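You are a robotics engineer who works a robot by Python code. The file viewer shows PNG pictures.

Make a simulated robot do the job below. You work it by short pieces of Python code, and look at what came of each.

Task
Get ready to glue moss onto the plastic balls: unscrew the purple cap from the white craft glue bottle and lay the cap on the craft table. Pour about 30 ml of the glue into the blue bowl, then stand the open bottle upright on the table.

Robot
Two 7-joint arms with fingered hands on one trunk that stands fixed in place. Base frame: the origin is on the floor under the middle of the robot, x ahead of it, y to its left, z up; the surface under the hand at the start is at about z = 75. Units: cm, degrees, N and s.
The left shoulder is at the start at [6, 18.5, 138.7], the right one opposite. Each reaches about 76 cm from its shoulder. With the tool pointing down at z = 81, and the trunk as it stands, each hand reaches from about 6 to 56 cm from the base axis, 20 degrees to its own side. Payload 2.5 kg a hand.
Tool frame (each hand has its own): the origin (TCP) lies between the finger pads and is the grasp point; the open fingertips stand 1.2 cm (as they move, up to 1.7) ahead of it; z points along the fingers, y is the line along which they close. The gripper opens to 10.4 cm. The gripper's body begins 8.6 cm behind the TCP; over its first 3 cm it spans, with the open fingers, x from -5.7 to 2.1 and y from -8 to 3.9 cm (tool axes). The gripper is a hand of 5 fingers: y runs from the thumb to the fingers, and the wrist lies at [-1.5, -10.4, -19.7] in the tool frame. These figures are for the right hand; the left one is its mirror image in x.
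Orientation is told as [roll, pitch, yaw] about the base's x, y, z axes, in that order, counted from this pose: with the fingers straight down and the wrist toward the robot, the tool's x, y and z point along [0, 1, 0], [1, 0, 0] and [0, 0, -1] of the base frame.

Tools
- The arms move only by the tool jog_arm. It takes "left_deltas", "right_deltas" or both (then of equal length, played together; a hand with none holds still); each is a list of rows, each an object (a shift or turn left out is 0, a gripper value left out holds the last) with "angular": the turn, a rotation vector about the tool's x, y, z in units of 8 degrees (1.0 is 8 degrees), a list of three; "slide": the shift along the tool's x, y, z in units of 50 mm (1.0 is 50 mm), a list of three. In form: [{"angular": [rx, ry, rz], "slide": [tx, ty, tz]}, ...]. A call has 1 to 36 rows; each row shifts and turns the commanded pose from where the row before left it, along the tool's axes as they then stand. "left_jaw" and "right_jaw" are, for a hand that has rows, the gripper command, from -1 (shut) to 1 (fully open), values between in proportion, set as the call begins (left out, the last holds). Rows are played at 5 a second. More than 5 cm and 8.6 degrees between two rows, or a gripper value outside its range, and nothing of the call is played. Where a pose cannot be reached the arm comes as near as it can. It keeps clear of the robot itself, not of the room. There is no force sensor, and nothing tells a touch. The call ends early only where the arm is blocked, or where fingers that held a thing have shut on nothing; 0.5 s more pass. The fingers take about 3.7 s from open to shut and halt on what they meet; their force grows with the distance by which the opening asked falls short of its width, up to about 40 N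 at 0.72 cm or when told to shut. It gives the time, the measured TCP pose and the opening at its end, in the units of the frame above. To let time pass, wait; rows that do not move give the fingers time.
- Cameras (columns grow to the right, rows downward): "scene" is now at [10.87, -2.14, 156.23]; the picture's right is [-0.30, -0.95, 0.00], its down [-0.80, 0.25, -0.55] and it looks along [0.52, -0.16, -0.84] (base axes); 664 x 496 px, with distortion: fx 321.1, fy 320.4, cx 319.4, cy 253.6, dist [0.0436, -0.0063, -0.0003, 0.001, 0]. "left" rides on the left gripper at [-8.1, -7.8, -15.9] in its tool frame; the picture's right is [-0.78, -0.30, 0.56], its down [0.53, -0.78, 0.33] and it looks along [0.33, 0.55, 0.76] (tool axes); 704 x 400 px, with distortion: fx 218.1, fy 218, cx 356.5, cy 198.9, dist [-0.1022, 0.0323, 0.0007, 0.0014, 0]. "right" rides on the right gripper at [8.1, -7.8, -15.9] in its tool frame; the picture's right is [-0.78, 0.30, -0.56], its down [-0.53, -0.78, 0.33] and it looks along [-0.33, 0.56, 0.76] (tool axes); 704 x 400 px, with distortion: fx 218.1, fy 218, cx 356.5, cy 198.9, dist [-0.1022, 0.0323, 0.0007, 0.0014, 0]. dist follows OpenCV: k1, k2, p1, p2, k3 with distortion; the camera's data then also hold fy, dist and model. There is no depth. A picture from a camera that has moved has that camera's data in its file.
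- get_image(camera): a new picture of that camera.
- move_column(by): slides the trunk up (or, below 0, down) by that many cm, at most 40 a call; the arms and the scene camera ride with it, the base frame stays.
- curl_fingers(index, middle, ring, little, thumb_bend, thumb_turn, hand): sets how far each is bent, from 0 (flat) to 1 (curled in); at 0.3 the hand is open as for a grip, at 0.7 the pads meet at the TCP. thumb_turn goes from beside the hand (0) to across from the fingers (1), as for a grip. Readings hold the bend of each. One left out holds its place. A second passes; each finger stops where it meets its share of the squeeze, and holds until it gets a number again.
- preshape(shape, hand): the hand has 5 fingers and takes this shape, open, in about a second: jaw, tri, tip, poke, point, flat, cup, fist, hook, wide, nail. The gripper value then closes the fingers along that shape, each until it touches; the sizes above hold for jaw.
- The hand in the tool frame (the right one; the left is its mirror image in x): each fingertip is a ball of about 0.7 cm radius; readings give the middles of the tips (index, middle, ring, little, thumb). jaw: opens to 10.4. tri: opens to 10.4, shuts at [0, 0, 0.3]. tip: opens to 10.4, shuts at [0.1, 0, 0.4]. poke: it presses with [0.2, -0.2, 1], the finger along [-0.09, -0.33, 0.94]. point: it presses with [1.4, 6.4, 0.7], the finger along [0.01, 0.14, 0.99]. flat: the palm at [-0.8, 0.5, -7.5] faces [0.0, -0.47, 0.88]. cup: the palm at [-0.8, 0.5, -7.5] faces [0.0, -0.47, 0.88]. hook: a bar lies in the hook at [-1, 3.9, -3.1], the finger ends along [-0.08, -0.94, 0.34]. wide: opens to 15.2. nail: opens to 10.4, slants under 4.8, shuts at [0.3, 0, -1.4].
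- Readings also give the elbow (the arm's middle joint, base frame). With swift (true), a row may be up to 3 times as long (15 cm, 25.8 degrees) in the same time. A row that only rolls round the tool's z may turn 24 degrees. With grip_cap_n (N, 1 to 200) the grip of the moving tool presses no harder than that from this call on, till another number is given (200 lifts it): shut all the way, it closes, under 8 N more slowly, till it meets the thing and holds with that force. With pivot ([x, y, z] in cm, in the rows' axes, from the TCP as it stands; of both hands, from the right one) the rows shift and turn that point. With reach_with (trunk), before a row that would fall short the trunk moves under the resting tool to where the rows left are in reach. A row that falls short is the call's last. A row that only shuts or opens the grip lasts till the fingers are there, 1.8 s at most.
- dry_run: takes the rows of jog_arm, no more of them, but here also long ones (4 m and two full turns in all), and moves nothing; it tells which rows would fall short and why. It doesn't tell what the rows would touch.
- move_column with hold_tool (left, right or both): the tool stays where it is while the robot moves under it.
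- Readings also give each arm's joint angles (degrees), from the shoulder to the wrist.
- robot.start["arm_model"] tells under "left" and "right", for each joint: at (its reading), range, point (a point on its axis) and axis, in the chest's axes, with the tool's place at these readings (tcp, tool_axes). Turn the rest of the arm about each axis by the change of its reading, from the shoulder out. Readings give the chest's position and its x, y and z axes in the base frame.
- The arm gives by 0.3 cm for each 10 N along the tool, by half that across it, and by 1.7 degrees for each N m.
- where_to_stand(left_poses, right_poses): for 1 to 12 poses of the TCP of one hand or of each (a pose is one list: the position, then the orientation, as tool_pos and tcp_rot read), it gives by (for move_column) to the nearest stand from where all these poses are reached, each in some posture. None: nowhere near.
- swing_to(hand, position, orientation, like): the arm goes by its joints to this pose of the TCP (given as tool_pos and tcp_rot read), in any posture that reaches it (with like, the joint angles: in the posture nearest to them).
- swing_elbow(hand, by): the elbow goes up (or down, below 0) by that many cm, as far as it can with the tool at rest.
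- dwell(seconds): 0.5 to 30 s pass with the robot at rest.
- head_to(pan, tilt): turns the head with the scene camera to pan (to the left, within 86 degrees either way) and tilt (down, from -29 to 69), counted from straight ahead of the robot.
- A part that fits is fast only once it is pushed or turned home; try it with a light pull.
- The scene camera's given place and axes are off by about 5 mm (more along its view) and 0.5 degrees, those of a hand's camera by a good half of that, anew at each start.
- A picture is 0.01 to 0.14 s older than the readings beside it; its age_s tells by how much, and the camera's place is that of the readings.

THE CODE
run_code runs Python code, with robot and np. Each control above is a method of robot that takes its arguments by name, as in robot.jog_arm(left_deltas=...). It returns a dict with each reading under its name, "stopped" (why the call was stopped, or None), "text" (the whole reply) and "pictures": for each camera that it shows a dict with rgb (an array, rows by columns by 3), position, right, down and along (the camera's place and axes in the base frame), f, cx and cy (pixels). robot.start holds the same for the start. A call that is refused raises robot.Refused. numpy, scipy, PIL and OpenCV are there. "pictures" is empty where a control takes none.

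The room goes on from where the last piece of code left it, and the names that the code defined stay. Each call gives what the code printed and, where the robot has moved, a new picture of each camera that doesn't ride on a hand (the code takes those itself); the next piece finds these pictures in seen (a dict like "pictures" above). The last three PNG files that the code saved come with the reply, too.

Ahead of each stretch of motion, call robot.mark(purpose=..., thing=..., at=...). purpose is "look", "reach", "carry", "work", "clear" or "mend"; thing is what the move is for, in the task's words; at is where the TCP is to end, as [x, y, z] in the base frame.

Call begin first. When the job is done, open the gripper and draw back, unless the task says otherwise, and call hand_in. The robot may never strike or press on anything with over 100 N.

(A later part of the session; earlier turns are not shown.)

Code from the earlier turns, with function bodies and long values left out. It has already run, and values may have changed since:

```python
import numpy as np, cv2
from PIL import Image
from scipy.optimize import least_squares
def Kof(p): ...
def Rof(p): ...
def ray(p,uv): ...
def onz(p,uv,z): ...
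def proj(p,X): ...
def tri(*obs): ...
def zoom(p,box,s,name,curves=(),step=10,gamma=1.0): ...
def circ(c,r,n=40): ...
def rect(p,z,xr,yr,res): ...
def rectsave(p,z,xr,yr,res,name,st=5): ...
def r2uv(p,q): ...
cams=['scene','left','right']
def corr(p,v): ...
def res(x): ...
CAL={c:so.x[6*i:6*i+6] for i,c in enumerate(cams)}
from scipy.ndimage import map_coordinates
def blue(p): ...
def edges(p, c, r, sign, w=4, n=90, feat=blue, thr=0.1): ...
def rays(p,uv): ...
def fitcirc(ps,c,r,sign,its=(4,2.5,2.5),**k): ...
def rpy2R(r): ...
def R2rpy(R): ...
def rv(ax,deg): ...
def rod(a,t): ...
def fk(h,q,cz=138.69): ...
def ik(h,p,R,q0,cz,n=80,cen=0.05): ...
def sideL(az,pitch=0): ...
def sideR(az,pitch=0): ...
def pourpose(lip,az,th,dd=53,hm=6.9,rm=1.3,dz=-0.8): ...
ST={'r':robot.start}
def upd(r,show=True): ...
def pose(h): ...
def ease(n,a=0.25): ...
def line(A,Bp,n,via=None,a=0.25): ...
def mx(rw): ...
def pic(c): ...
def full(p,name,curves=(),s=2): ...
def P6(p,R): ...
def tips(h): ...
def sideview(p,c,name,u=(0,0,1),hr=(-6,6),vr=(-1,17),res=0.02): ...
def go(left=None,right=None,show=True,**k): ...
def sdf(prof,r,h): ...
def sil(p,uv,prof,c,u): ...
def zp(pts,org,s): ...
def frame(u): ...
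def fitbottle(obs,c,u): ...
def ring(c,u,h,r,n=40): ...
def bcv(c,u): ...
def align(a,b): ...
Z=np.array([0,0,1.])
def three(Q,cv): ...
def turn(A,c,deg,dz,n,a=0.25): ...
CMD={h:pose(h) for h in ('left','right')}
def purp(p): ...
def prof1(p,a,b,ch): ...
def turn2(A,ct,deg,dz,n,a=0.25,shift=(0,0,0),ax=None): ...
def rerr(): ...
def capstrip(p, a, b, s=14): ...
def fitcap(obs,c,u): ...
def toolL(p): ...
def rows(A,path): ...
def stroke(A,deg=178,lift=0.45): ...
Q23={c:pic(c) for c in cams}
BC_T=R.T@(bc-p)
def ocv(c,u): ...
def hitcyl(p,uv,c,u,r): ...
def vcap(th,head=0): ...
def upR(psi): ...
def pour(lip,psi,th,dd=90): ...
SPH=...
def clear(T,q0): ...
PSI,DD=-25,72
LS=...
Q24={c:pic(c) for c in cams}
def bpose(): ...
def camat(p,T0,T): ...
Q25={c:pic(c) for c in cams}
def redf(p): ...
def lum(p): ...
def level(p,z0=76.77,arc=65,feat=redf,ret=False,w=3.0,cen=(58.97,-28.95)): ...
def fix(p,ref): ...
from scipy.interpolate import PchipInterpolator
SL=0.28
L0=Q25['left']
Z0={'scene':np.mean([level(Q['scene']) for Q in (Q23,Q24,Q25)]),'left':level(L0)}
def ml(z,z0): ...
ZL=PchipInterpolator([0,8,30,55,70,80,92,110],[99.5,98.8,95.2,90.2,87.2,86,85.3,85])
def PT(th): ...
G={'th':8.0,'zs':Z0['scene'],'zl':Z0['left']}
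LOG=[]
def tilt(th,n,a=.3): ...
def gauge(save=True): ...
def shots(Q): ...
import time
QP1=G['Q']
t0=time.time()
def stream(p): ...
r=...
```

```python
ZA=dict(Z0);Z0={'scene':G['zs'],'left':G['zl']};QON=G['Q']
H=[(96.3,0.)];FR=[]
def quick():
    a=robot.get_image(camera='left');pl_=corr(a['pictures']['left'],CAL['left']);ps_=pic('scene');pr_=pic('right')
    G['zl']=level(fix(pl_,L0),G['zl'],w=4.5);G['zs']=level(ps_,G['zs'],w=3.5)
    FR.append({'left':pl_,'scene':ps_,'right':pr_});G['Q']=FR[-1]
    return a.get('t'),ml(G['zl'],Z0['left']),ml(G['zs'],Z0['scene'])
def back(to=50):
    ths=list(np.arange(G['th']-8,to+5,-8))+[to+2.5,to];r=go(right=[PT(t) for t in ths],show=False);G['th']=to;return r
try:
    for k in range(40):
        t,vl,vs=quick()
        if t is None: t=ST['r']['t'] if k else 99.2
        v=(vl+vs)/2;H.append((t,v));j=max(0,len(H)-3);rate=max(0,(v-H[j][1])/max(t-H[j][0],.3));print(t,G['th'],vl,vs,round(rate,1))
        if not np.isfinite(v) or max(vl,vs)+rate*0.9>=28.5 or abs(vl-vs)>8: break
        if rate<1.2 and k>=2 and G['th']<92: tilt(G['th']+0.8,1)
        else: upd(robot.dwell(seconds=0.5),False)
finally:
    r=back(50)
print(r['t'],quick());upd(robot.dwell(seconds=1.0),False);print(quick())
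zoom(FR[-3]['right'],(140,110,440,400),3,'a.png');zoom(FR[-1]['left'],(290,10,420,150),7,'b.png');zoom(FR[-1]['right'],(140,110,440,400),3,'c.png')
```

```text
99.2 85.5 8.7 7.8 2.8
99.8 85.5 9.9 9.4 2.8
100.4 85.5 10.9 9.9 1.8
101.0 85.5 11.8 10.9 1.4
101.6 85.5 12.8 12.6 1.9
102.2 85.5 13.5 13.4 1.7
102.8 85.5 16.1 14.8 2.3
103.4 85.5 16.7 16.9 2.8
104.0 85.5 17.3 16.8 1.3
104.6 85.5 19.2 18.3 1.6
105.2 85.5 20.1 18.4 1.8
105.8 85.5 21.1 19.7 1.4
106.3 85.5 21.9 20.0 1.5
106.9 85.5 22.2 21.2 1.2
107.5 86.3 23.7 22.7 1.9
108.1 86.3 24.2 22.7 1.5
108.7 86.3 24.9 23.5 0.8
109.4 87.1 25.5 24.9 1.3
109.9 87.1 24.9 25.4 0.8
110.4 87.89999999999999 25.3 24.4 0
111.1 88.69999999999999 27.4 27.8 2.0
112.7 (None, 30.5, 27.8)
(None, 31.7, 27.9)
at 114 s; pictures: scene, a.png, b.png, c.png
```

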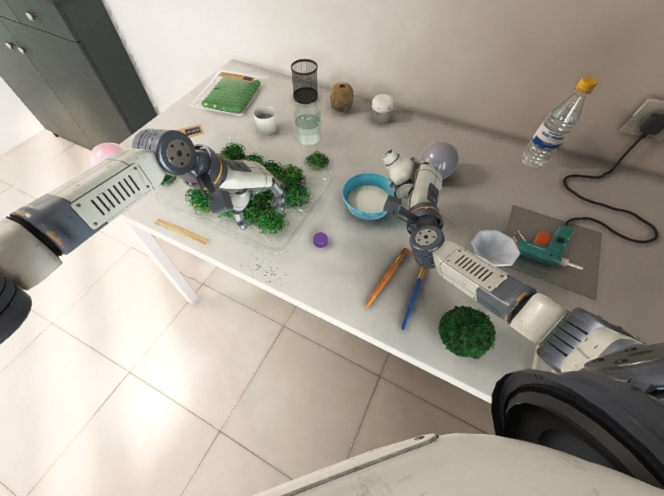

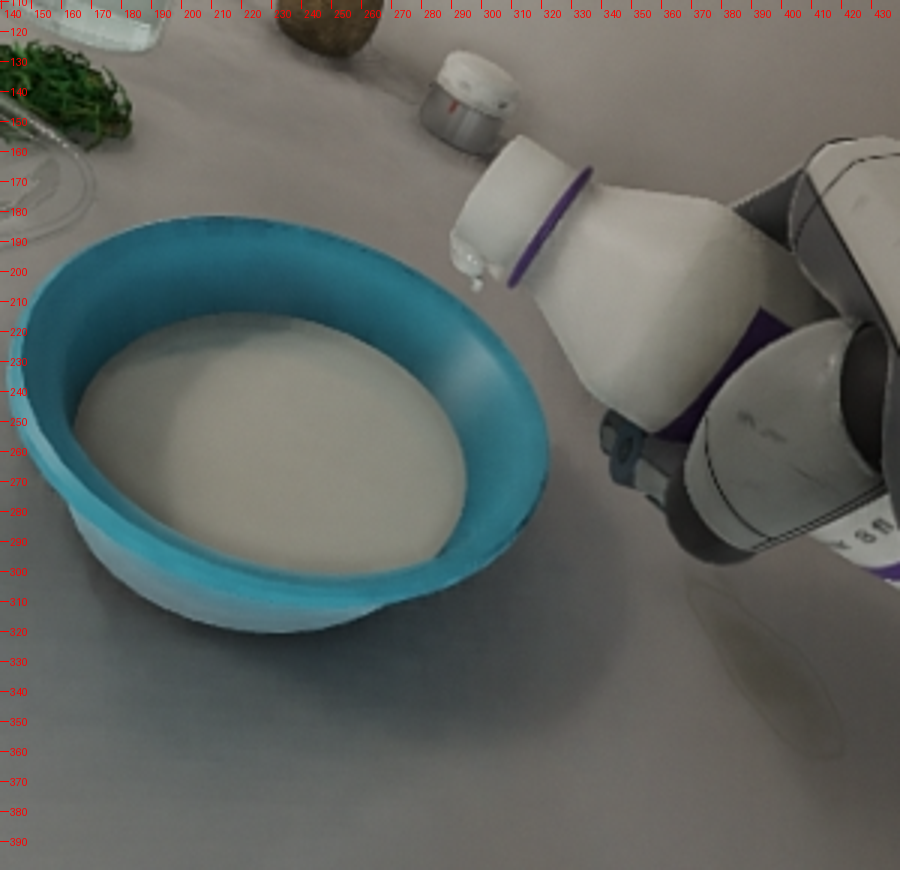

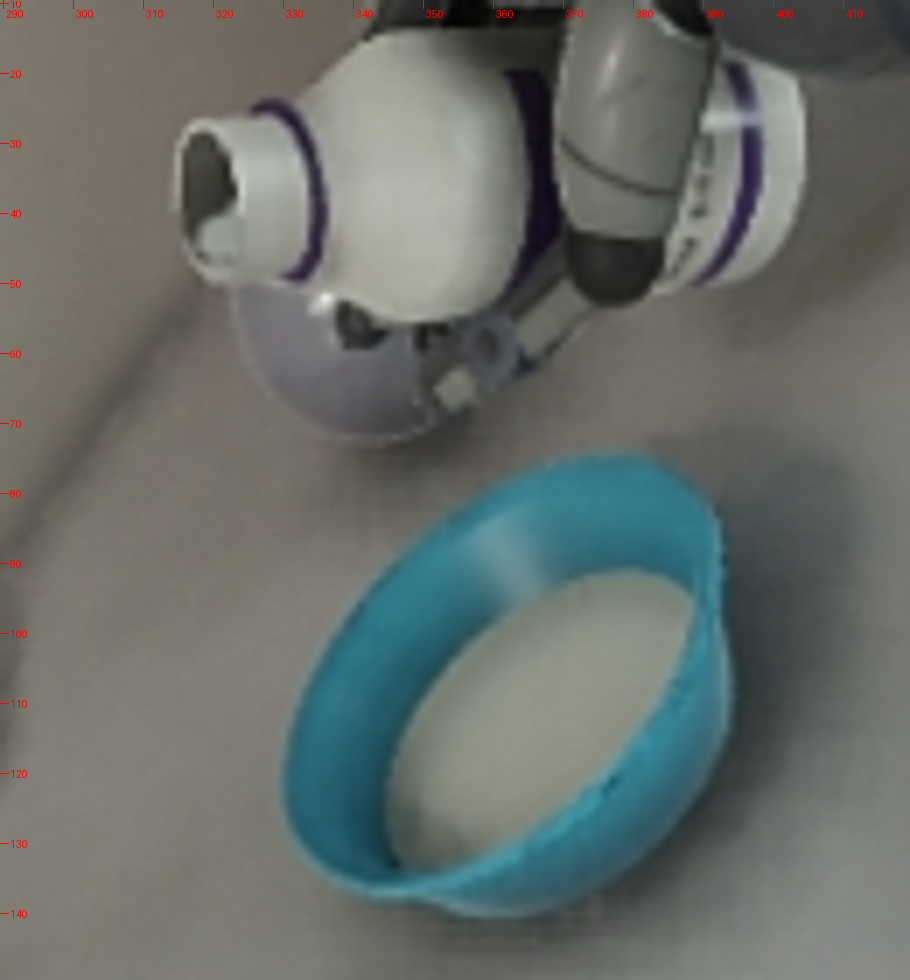

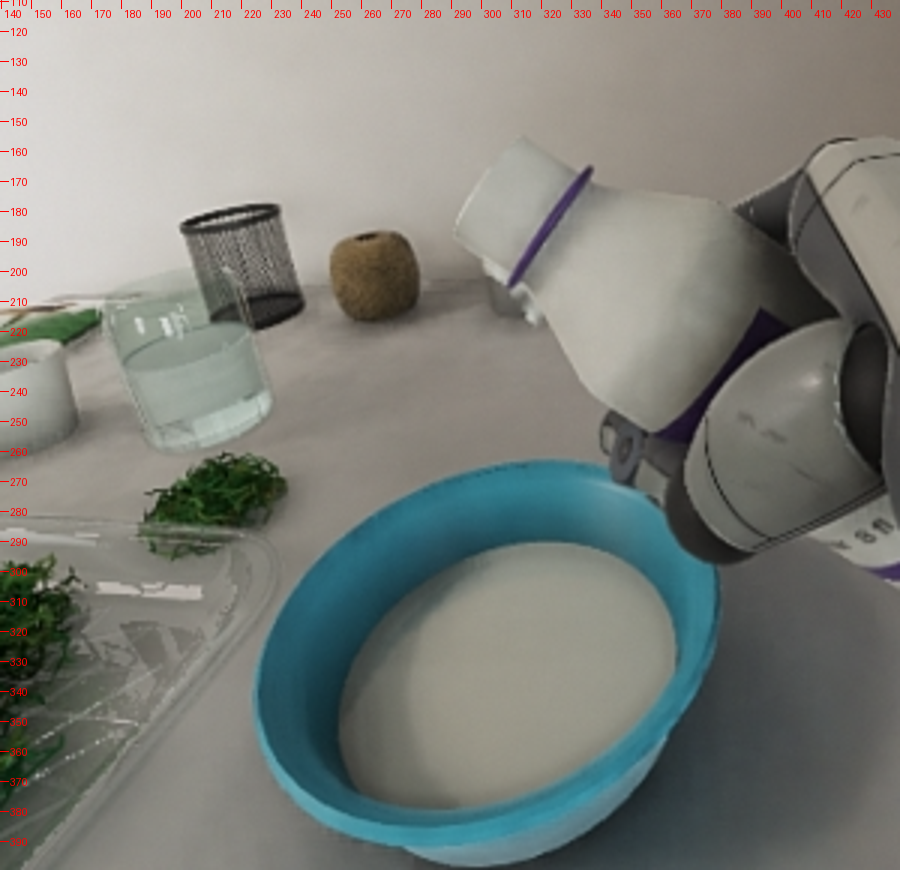

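```python
print(quick())
def rimfit(p,x0=None):
    # register the camera on the bowl's outer rim (far and side parts), radius fixed
    c=np.array([58.97,-28.95,79.38])
    for w in (5,3,3):
        E=edges(p,c,6.75,1,w=w,n=200,feat=redf,thr=.08);o,d=rays(p,E)
        X=o+d*((c[2]-o[2])/d[:,2:]);v=c[:2]-o[:2];v/=np.linalg.norm(v);rr=X[:,:2]-c[:2]
        ang=np.degrees(np.arctan2(v[0]*rr[:,1]-v[1]*rr[:,0],rr@v));d=d[abs(ang)<115]
        s=least_squares(lambda x:np.r_[np.linalg.norm((o+d*((x[2]-o[2])/d[:,2:]))[:,:2]-x[:2],axis=1)-6.75,(x-[58.97,-28.95,79.38])*.05],c,loss='cauchy',f_scale=.03);c=s.x
    q=dict(p);q['position']=p['position']-(c-[58.97,-28.95,79.38]);return q,c
def lv2(Q,z=76.7):
    o=[]
    for cam in ('right','left'):
        q,c=rimfit(Q[cam]);o.append(level(q,z,w=6 if cam=='right' else 4))
    return o+[level(Q['scene'],z)]
for row,Q in LOG: print('pre',row[1],lv2(Q,76.6))
for i,Q in enumerate(FR): print(i,lv2(Q,76.75))
zoom(FR[-1]['right'],(270,140,370,270),7,'a.png')
W=np.vstack([np.hstack([np.array(zoom(FR[i]['right'],(220,160,330,300),3,'b.png',step=0)) for i in ii]) for ii in ((0,2,4,6),(9,12,15,18))]);Image.fromarray(W).save('b.png')
```

```text
(None, 39.7, 39.2)
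pre 60 [76.425, 76.429, 76.602]
pre 65 [76.421, 76.437, 76.609]
pre 69 [76.414, 76.431, 76.609]
pre 72 [76.426, 76.431, 76.607]
pre 74.5 [76.427, 76.436, 76.599]
pre 76.5 [76.442, 76.428, 76.606]
pre 78 [76.424, 76.435, 76.605]
pre 79.5 [76.415, 76.434, 76.606]
pre 81 [76.434, 76.434, 76.605]
pre 82.5 [76.43, 76.434, 76.604]
pre 84 [76.419, 76.435, 76.609]
pre 85.5 [76.345, 76.339, 76.514]
0 [76.447, 76.432, 76.606]
1 [76.465, 76.459, 76.626]
2 [76.474, 76.47, 76.633]
3 [76.493, 76.49, 76.645]
4 [76.503, 76.499, 76.665]
5 [76.525, 76.516, 76.674]
6 [76.532, 76.531, 76.691]
7 [76.551, 76.534, 76.716]
8 [76.558, 76.554, 76.714]
9 [76.57, 76.565, 76.733]
10 [76.578, 76.581, 76.735]
11 [76.594, 76.591, 76.749]
12 [76.597, 76.594, 76.753]
13 [76.607, 76.604, 76.767]
14 [76.63, 76.611, 76.785]
15 [76.64, 76.619, 76.784]
16 [76.649, 76.63, 76.792]
17 [76.66, 76.641, 76.81]
18 [76.666, 76.653, 76.816]
19 [76.682, 76.662, 76.807]
20 [76.692, 76.679, 76.845]
21 [76.711, 76.708, 76.844]
22 [76.712, 76.703, 76.846]
23 [76.813, 76.809, 76.977]
at 115 s; pictures: a.png, b.png
```

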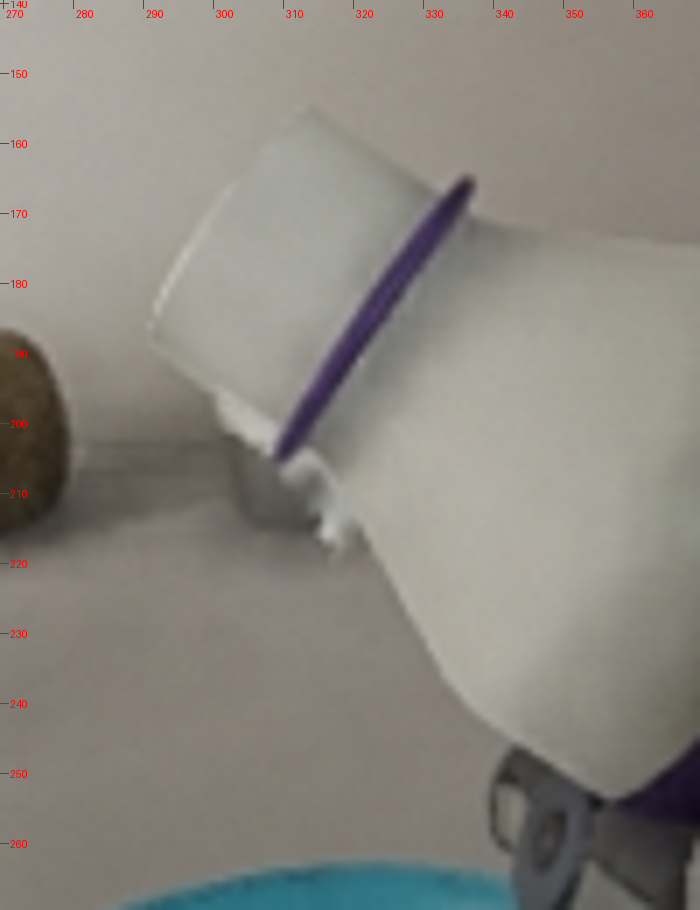

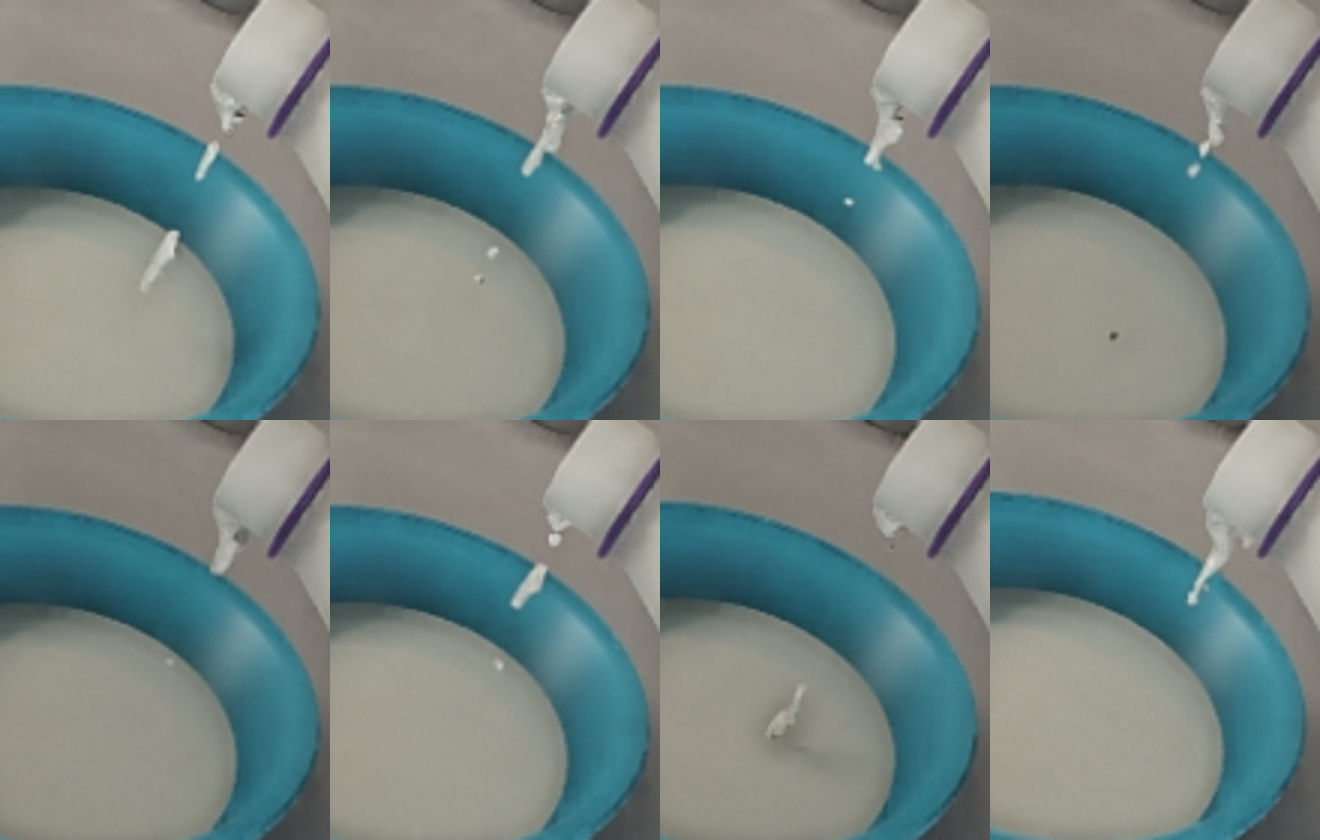

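```python
def tabd(c):
    e=(c[0]-c[1]-43.8)/np.sqrt(2);return c[2]-75 if e>0 else np.hypot(e,max(c[2]-75,0))
def stand(xy,z,psi): R=upR(psi);return np.r_[xy,z]-R@BC_T,R
for xy,psi in (((42.6,-9.6),-10),((42.6,-9.6),-20),((43.2,-10.2),-22),((43.2,-10.2),-30)):
    T=stand(xy,75,psi);q,e,er,el=ik('right',*T,[2,17,-52,77,75,58,37],118.7)
    print(xy,psi,[round(float(tabd(T[0]+T[1]@c)-r_),1) for c,r_ in SPH[-8:-1]],q.round(),round(e,1),el,T[0]+T[1]@[-1.5,-10.4,-19.7])
SXY=np.array([42.9,-9.9]);SPSI=-20
TS=stand(SXY,77.0,SPSI);T0=PT(0);b0=T0[0]+T0[1]@BC_T;b1=TS[0]+TS[1]@BC_T
N=27;sth=np.r_[ease(12,.3),np.ones(N-12)];sxy=np.r_[np.zeros(6),ease(18,.35),np.ones(N-24)];sz=np.r_[np.zeros(14),ease(13,.45)]
pr=[]
for a,b,c in zip(sth,sxy,sz):
    p,R=PT(50*(1-a));bb=p+R@BC_T+(b1-b0)*[b,b,c];R=rv(Z,(SPSI-PSI)*b)@R;pr.append((bb-R@BC_T,R))
q=ST['r']['right_joint angles']
for T in pr[::2]:
    q,e,o,w=clear(T,q);print(T[0]+T[1]@BC_T,o,round(float(min(tabd(T[0]+T[1]@c)-r_ for c,r_ in SPH[8:])),1),round(float(min(np.linalg.norm(CMD['left'][0]+CMD['left'][1]@c_-T[0]-T[1]@c2)-r1-r2 for c_,r1 in LS for c2,r2 in SPH)),1))
d=robot.dry_run(right_deltas=rows(CMD['right'],pr));print(d['text'],mx(rows(CMD['right'],pr)))
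```

```text
(42.6, -9.6) -10 [2.8, 6.3, 1.6, 0.6, 0.2, 0.6, 3.3] [  2.   9. -46.  64.  66.  66.  42.] 0.0 [  8.53 -21.43  91.9 ] [24.75 -7.59 76.88]
(42.6, -9.6) -20 [2.8, 6.3, 1.6, 0.6, 0.2, 1.4, 5.0] [  4.   3. -44.  59.  68.  73.  38.] 0.0 [  9.15 -18.46  91.81] [25.37 -4.52 76.88]
(43.2, -10.2) -22 [2.8, 6.3, 1.6, 0.6, 0.2, 1.0, 4.5] [  5.   2. -43.  57.  69.  74.  37.] 0.0 [  9.72 -18.11  91.89] [26.16 -4.52 76.88]
(43.2, -10.2) -30 [2.8, 6.3, 1.6, 0.6, 0.2, 1.5, 5.4] [  7.  -3. -42.  51.  71.  81.  35.] 0.0 [ 10.91 -15.68  92.22] [27.11 -2.2  76.88]
[ 49.76 -38.75  82.65] {'table': 5.9, 'bowl': 3.9, 'vase': 5.5, 'moss': 3.2, 'ball': 7.6} 8.1 17.0
[ 50.4  -38.07  82.68] {'table': 6.0, 'bowl': 3.7, 'vase': 5.5, 'moss': 2.6, 'ball': 7.7} 8.5 17.6
[ 51.75 -36.63  82.93] {'table': 6.5, 'bowl': 2.9, 'vase': 6.1, 'moss': 2.4, 'ball': 8.0} 7.9 18.4
[ 53.31 -34.73  83.54] {'table': 7.2, 'bowl': 2.8, 'vase': 7.1, 'moss': 2.8, 'ball': 8.6} 7.5 18.8
[ 54.35 -31.65  84.26] {'table': 7.0, 'bowl': 3.7, 'vase': 9.2, 'moss': 3.3, 'ball': 10.5} 7.0 17.7
[ 54.04 -28.05  84.56] {'table': 6.5, 'bowl': 4.0, 'vase': 11.9, 'moss': 4.0, 'ball': 13.4} 6.5 15.4
[ 52.01 -24.43  84.6 ] {'table': 6.5, 'bowl': 4.1, 'vase': 15.0, 'moss': 5.1, 'ball': 17.2} 6.5 12.2
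[ 49.69 -20.73  84.51] {'table': 6.4, 'bowl': 5.9, 'vase': 17.3, 'moss': 6.6, 'ball': 21.3} 6.4 8.7
[ 47.37 -17.02  83.78] {'table': 5.7, 'bowl': 8.8, 'vase': 19.2, 'moss': 8.3, 'ball': 25.3} 5.8 5.8
[ 45.2  -13.57  82.33] {'table': 4.2, 'bowl': 10.6, 'vase': 21.4, 'moss': 9.8, 'ball': 29.0} 5.6 3.8
[ 43.73 -11.22  80.27] {'table': 2.1, 'bowl': 12.0, 'vase': 22.9, 'moss': 10.9, 'ball': 31.5} 5.1 3.5
[ 42.99 -10.05  78.45] {'table': 0.3, 'bowl': 12.8, 'vase': 23.7, 'moss': 11.4, 'ball': 32.7} 3.7 4.2
[42.9  -9.9  77.36] {'table': -0.8, 'bowl': 12.7, 'vase': 23.8, 'moss': 11.4, 'ball': 32.8} 2.6 4.6
[42.9 -9.9 77. ] {'table': -1.1, 'bowl': 12.7, 'vase': 23.8, 'moss': 11.4, 'ball': 32.8} 2.2 4.7
every row is in reach
right fingertips at the last pose, as now bent (base frame): [[46.9, -9.8, 86.0], [46.6, -8.9, 84.3], [46.9, -9.3, 82.7], [46.8, -10.9, 81.0], [46.1, -7.4, 85.2]] (np.float64(2.288876936043089), np.float64(5.953257786525962))
at 115 s; pictures: scene
```

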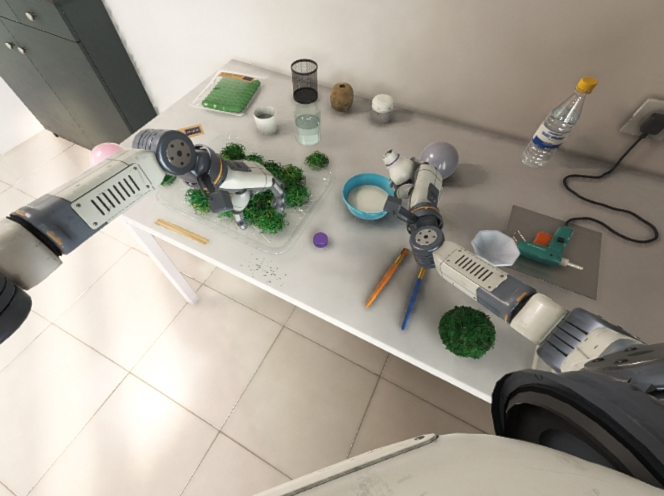

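```python
fax=np.cross(Z,[np.cos(np.radians(SPSI)),np.sin(np.radians(SPSI)),0])
pr=[]
for a,b,c in zip(sth,sxy,sz):
    p,R=PT(50*(1-a));bb=p+R@BC_T+(b1-b0)*[b,b,c];R=rv(fax,2.0*c+1e-9)@rv(Z,(SPSI-PSI)*b)@R;pr.append((bb-R@BC_T,R))
robot.mark(purpose='carry',thing='open glue bottle',at=(pr[-1][0]-[0,0,1.8]).tolist())
r=go(right=pr)
Q30={c:pic(c) for c in cams};c_,u_=bpose();print(c_,u_)
zoom(Q30['scene'],(250,200,390,380),6,'a.png',ocv(c_,u_))
uv=proj(Q30['left'],c_+7*u_)[0].astype(int);print(uv)
zoom(Q30['left'],(400,100,700,400),4,'b.png',ocv(c_,u_));zoom(Q30['right'],(250,110,490,400),4,'c.png',ocv(c_,u_))
```

```text
t 120.2 stopped None chest [0.05, 0.1, 118.67]
left [53.0, -2.47, 87.68] [0.3, -0.4, -67.9] w 6.5 q [71.0, 18.4, -81.4, 64.9, 89.5, -50.4, -28.9] el [30.9, 25.2, 110.45]
right [47.04, -8.72, 85.2] [98.9, -6.6, -73.4] w 1.81 q [2.8, 6.8, -46.0, 68.8, 75.1, 70.8, 30.5] el [8.99, -20.27, 92.16]
right err [ 0.09  0.11 -0.03] [0.34 0.02 0.3 ] tips [[0.58, 1.12, 0.12], [-1.01, -0.07, -0.23], [-2.58, 0.23, -0.31], [-4.41, 1.52, -1.12], [0.06, -1.48, -0.11]] [0.7, 0.74, 0.72, 0.65, 0.58, 1.0]
[42.99 -9.76 76.97] [ 0.03 -0.02  1.  ]
[468 156]
at 120 s; pictures: scene, a.png, b.png, c.png
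```

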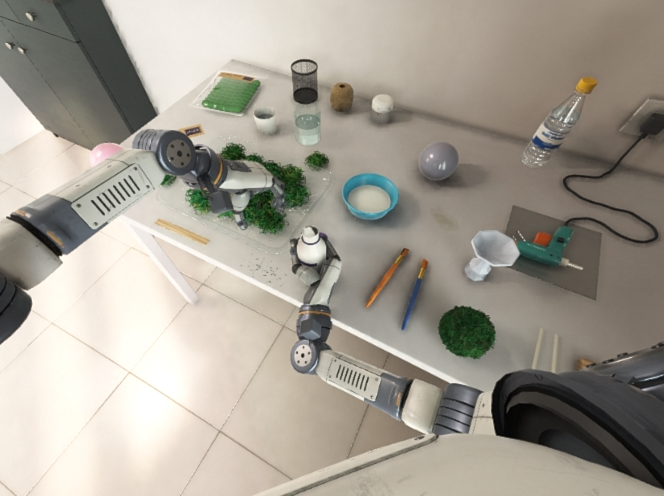

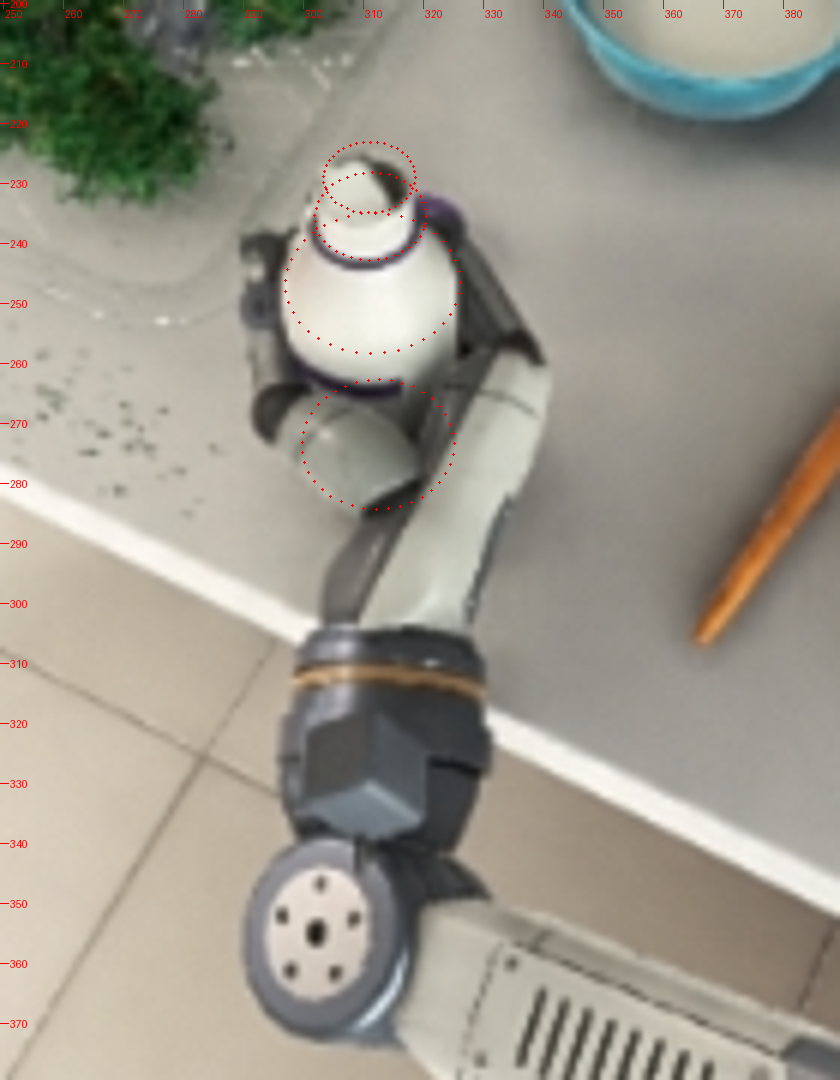

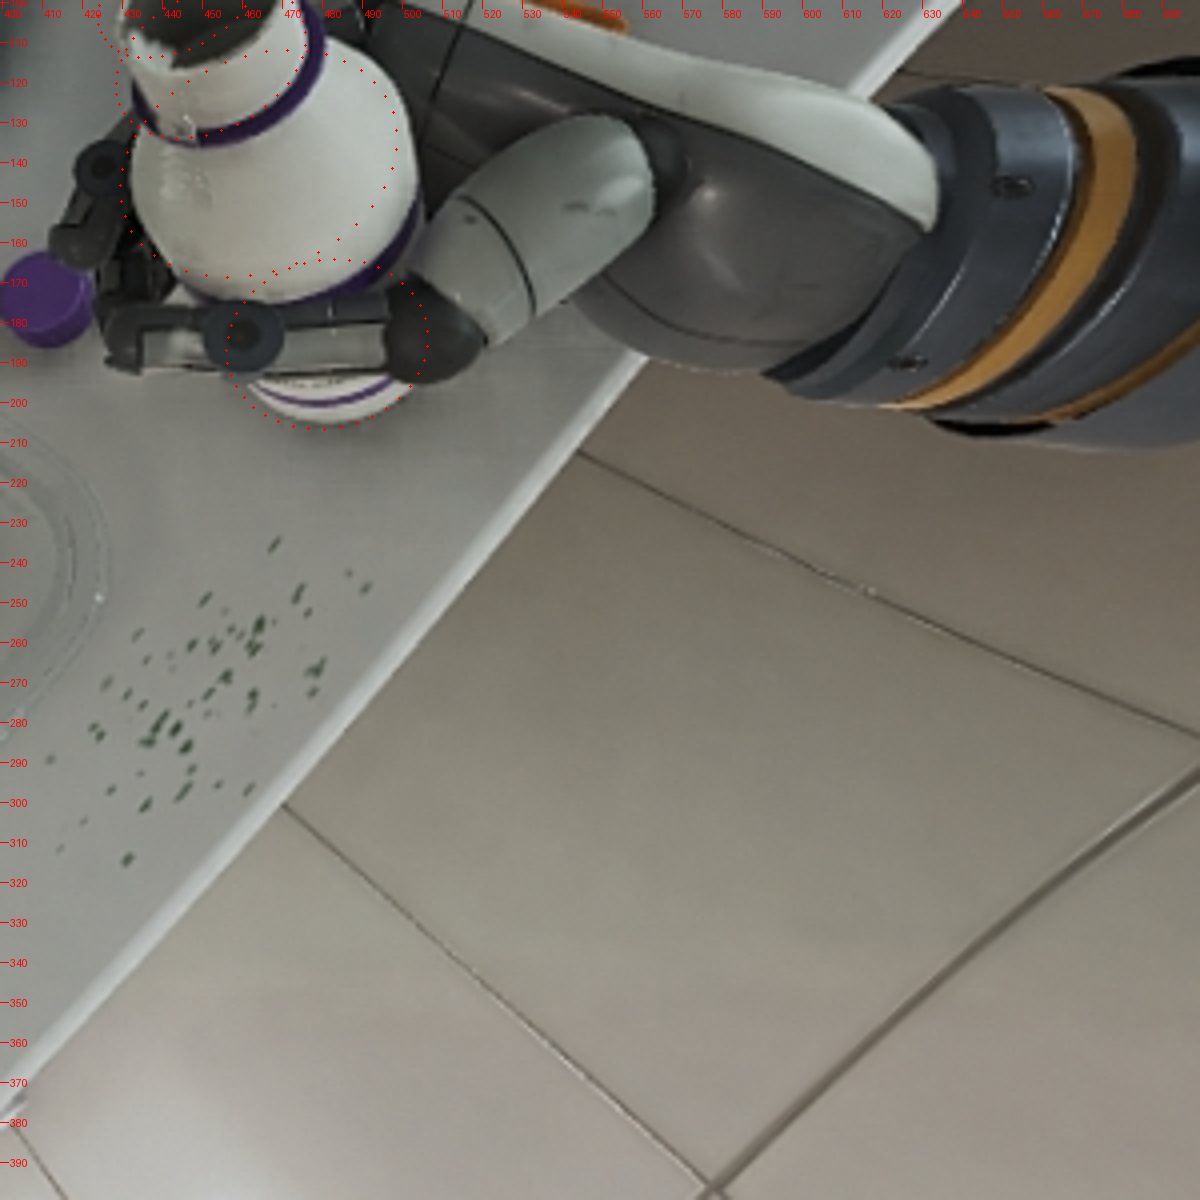

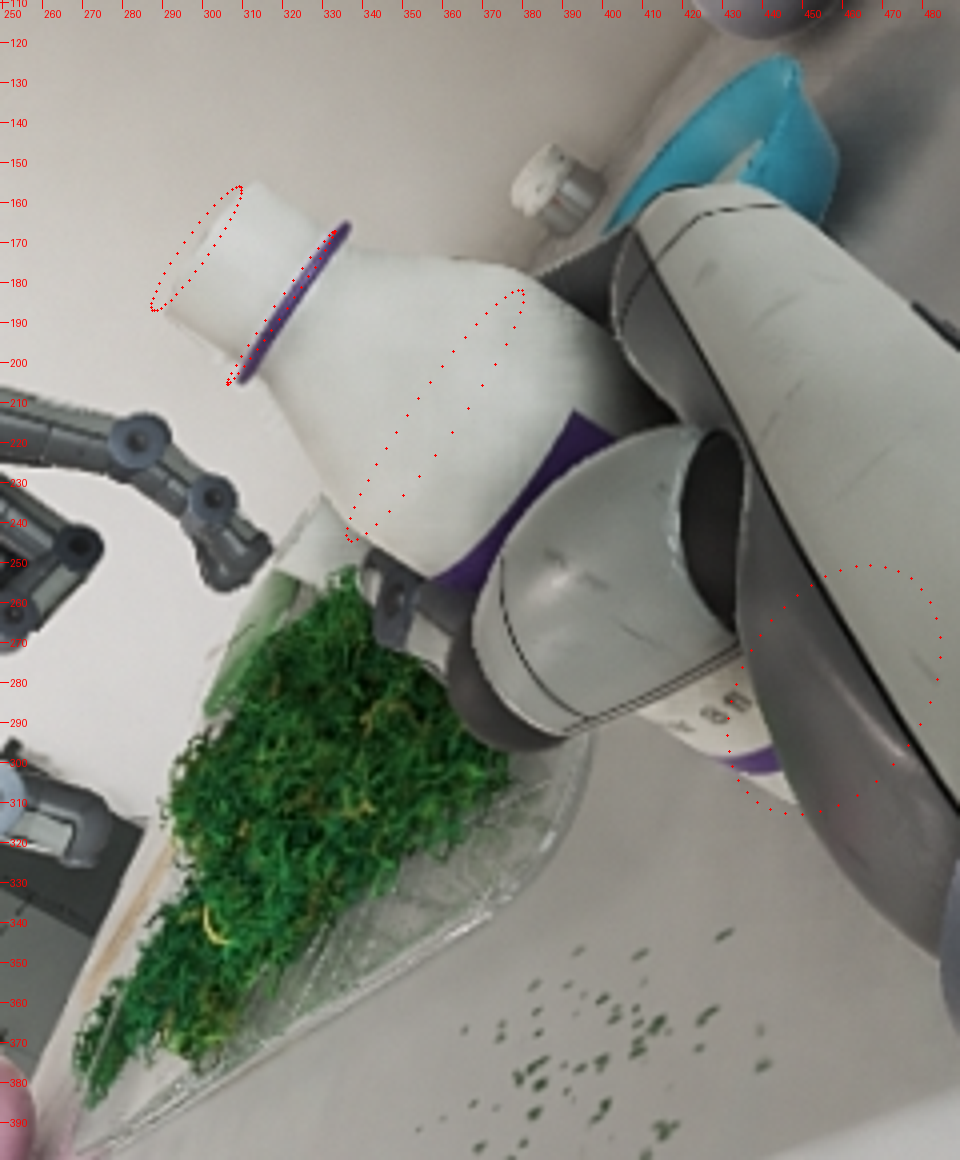

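```python
p,R=CMD['right'];r=go(right=line(CMD['right'],(p-[0,0,1.8],R),5,a=.4))
Q31={c:pic(c) for c in cams};c_,u_=bpose();print(c_,u_)
zoom(Q31['scene'],(250,200,390,380),6,'a.png',ocv(c_,u_))
zoom(Q31['left'],(390,70,660,260),5,'b.png',[circ([*c_[:2],75],2.55)]);zoom(Q31['right'],(250,110,490,400),4,'c.png',[circ([*c_[:2],75],2.55)])
```

```text
t 121.4 stopped None chest [0.05, 0.1, 118.67]
left [53.0, -2.47, 87.68] [0.3, -0.4, -67.9] w 6.5 q [71.0, 18.4, -81.4, 64.9, 89.5, -50.4, -28.8] el [30.9, 25.2, 110.45]
right [46.84, -8.91, 83.46] [98.9, -6.7, -73.4] w 1.81 q [4.2, 5.5, -46.5, 62.3, 73.8, 72.3, 35.1] el [9.28, -19.51, 91.75]
right err [-0.11 -0.08  0.03] [ 0.24 -0.01  0.3 ] tips [[0.58, 1.12, 0.12], [-1.01, -0.07, -0.23], [-2.58, 0.23, -0.31], [-4.41, 1.52, -1.12], [0.06, -1.48, -0.11]] [0.7, 0.74, 0.72, 0.65, 0.58, 1.0]
[42.8  -9.97 75.23] [ 0.03 -0.02  1.  ]
at 121 s; pictures: scene, a.png, b.png, c.png
```

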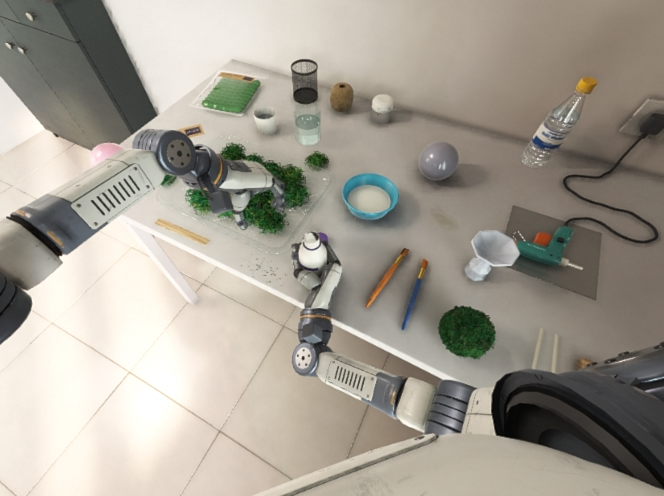

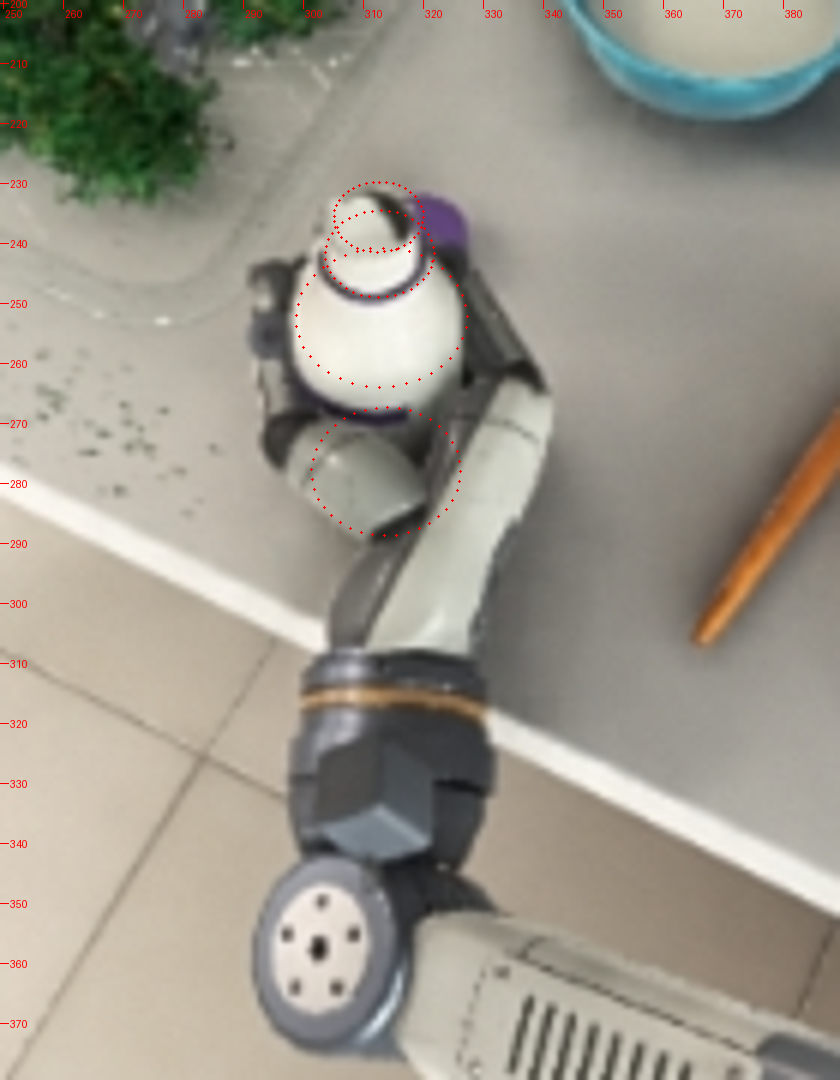

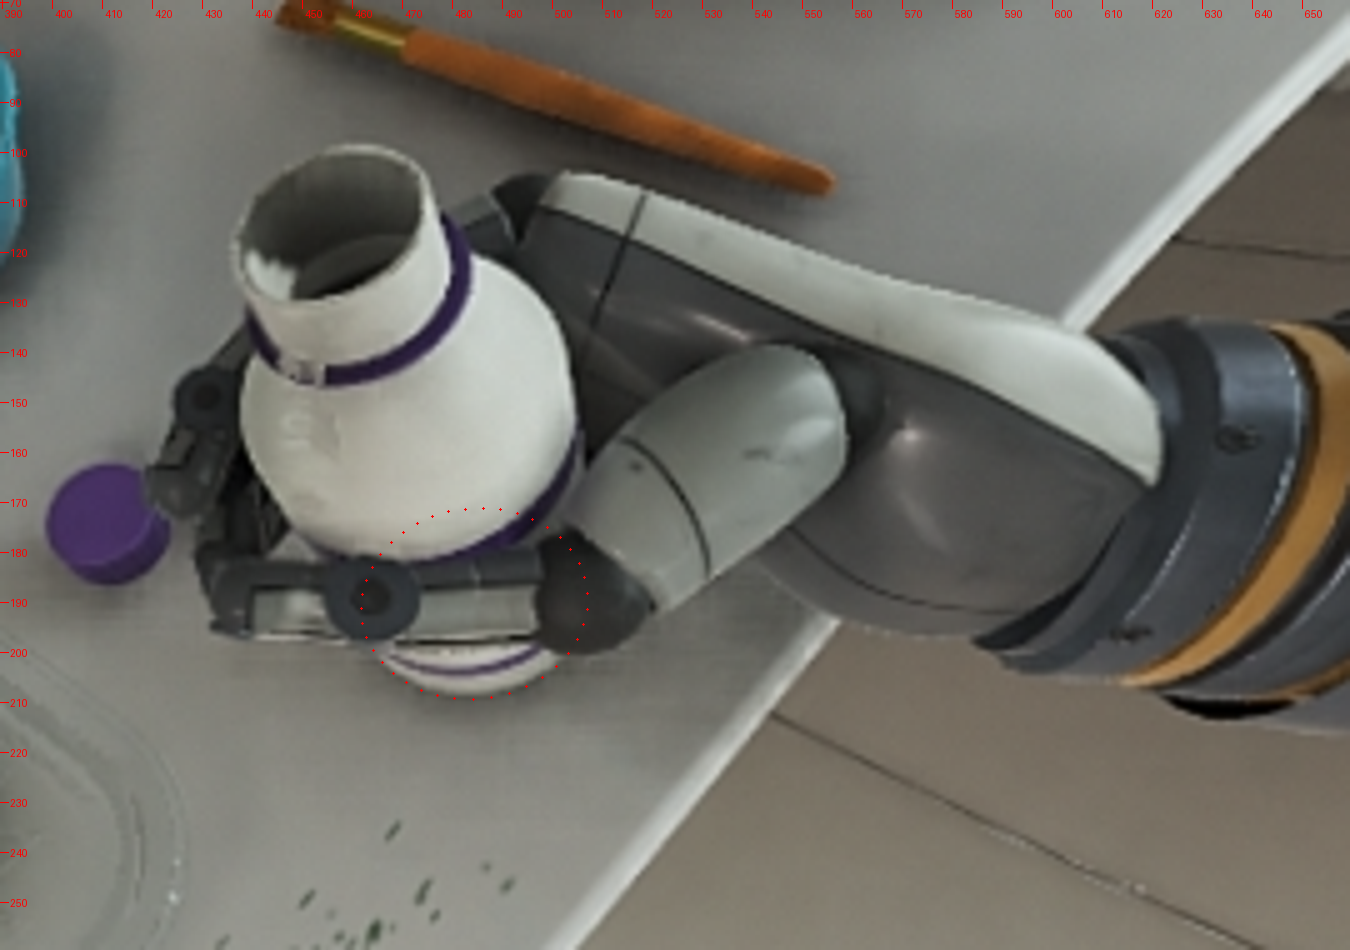

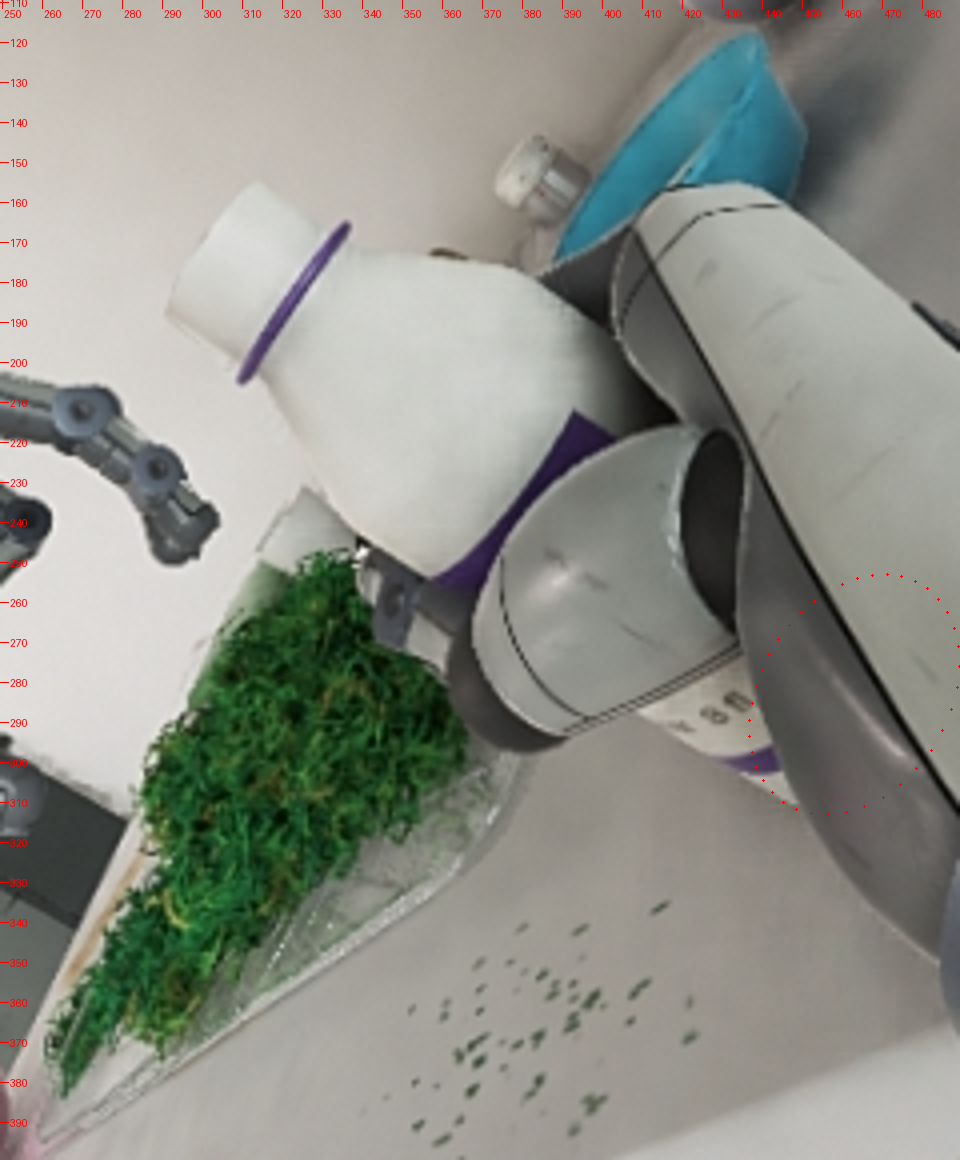

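```python
p,R=CMD['right'];r=go(right=[(p-[0,0,.2],R)])
p,R=CMD['right'];zh=R[:,2]*[1,1,0];zh/=np.linalg.norm(zh)
pE=p-zh*13+[0,0,7]
robot.mark(purpose='clear',thing='open glue bottle',at=pE.tolist())
r=go(right=[CMD['right']],right_jaw=1)
Q32={c:pic(c) for c in cams}
zoom(Q32['scene'],(250,200,390,380),6,'a.png',ocv(np.r_[c_[:2],75],Z))
zoom(Q32['left'],(390,70,660,260),5,'b.png',ocv(np.r_[c_[:2],75],Z));zoom(Q32['right'],(250,110,490,400),4,'c.png')
```

```text
t 122.0 stopped None chest [0.01, 0.1, 118.68]
left [52.98, -2.46, 87.7] [0.3, -0.4, -67.9] w 6.5 q [71.0, 18.4, -81.4, 64.8, 89.5, -50.4, -28.9] el [30.9, 25.2, 110.45]
right [46.86, -8.91, 83.43] [98.9, -6.8, -73.5] w 1.81 q [4.3, 5.4, -46.5, 62.0, 73.7, 72.3, 35.1] el [9.42, -19.49, 91.85]
right err [-0.09 -0.08  0.2 ] [ 0.14 -0.04  0.2 ] tips [[0.58, 1.12, 0.12], [-1.01, -0.07, -0.23], [-2.58, 0.23, -0.31], [-4.41, 1.52, -1.12], [0.06, -1.48, -0.11]] [0.7, 0.74, 0.72, 0.65, 0.58, 1.0]
t 124.0 stopped None chest [0.04, 0.1, 118.67]
left [52.99, -2.47, 87.68] [0.3, -0.4, -67.9] w 6.5 q [71.0, 18.4, -81.4, 64.9, 89.5, -50.4, -28.9] el [30.9, 25.2, 110.45]
right [46.95, -8.89, 83.22] [99.1, -6.3, -73.4] w 9.63 q [4.5, 5.1, -46.6, 61.1, 73.6, 72.6, 36.1] el [9.42, -19.35, 92.05]
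right err [-0.   -0.06 -0.01] [ 0.68 -0.09  0.33] tips [[0.62, 5.96, 0.32], [-1.11, 5.85, 0.33], [-2.7, 5.96, 0.22], [-4.3, 5.85, -1.9], [-0.01, -5.88, 0.18]] [0.3, 0.3, 0.3, 0.3, 0.34, 0.97]
at 124 s; pictures: scene, a.png, b.png, c.png
```

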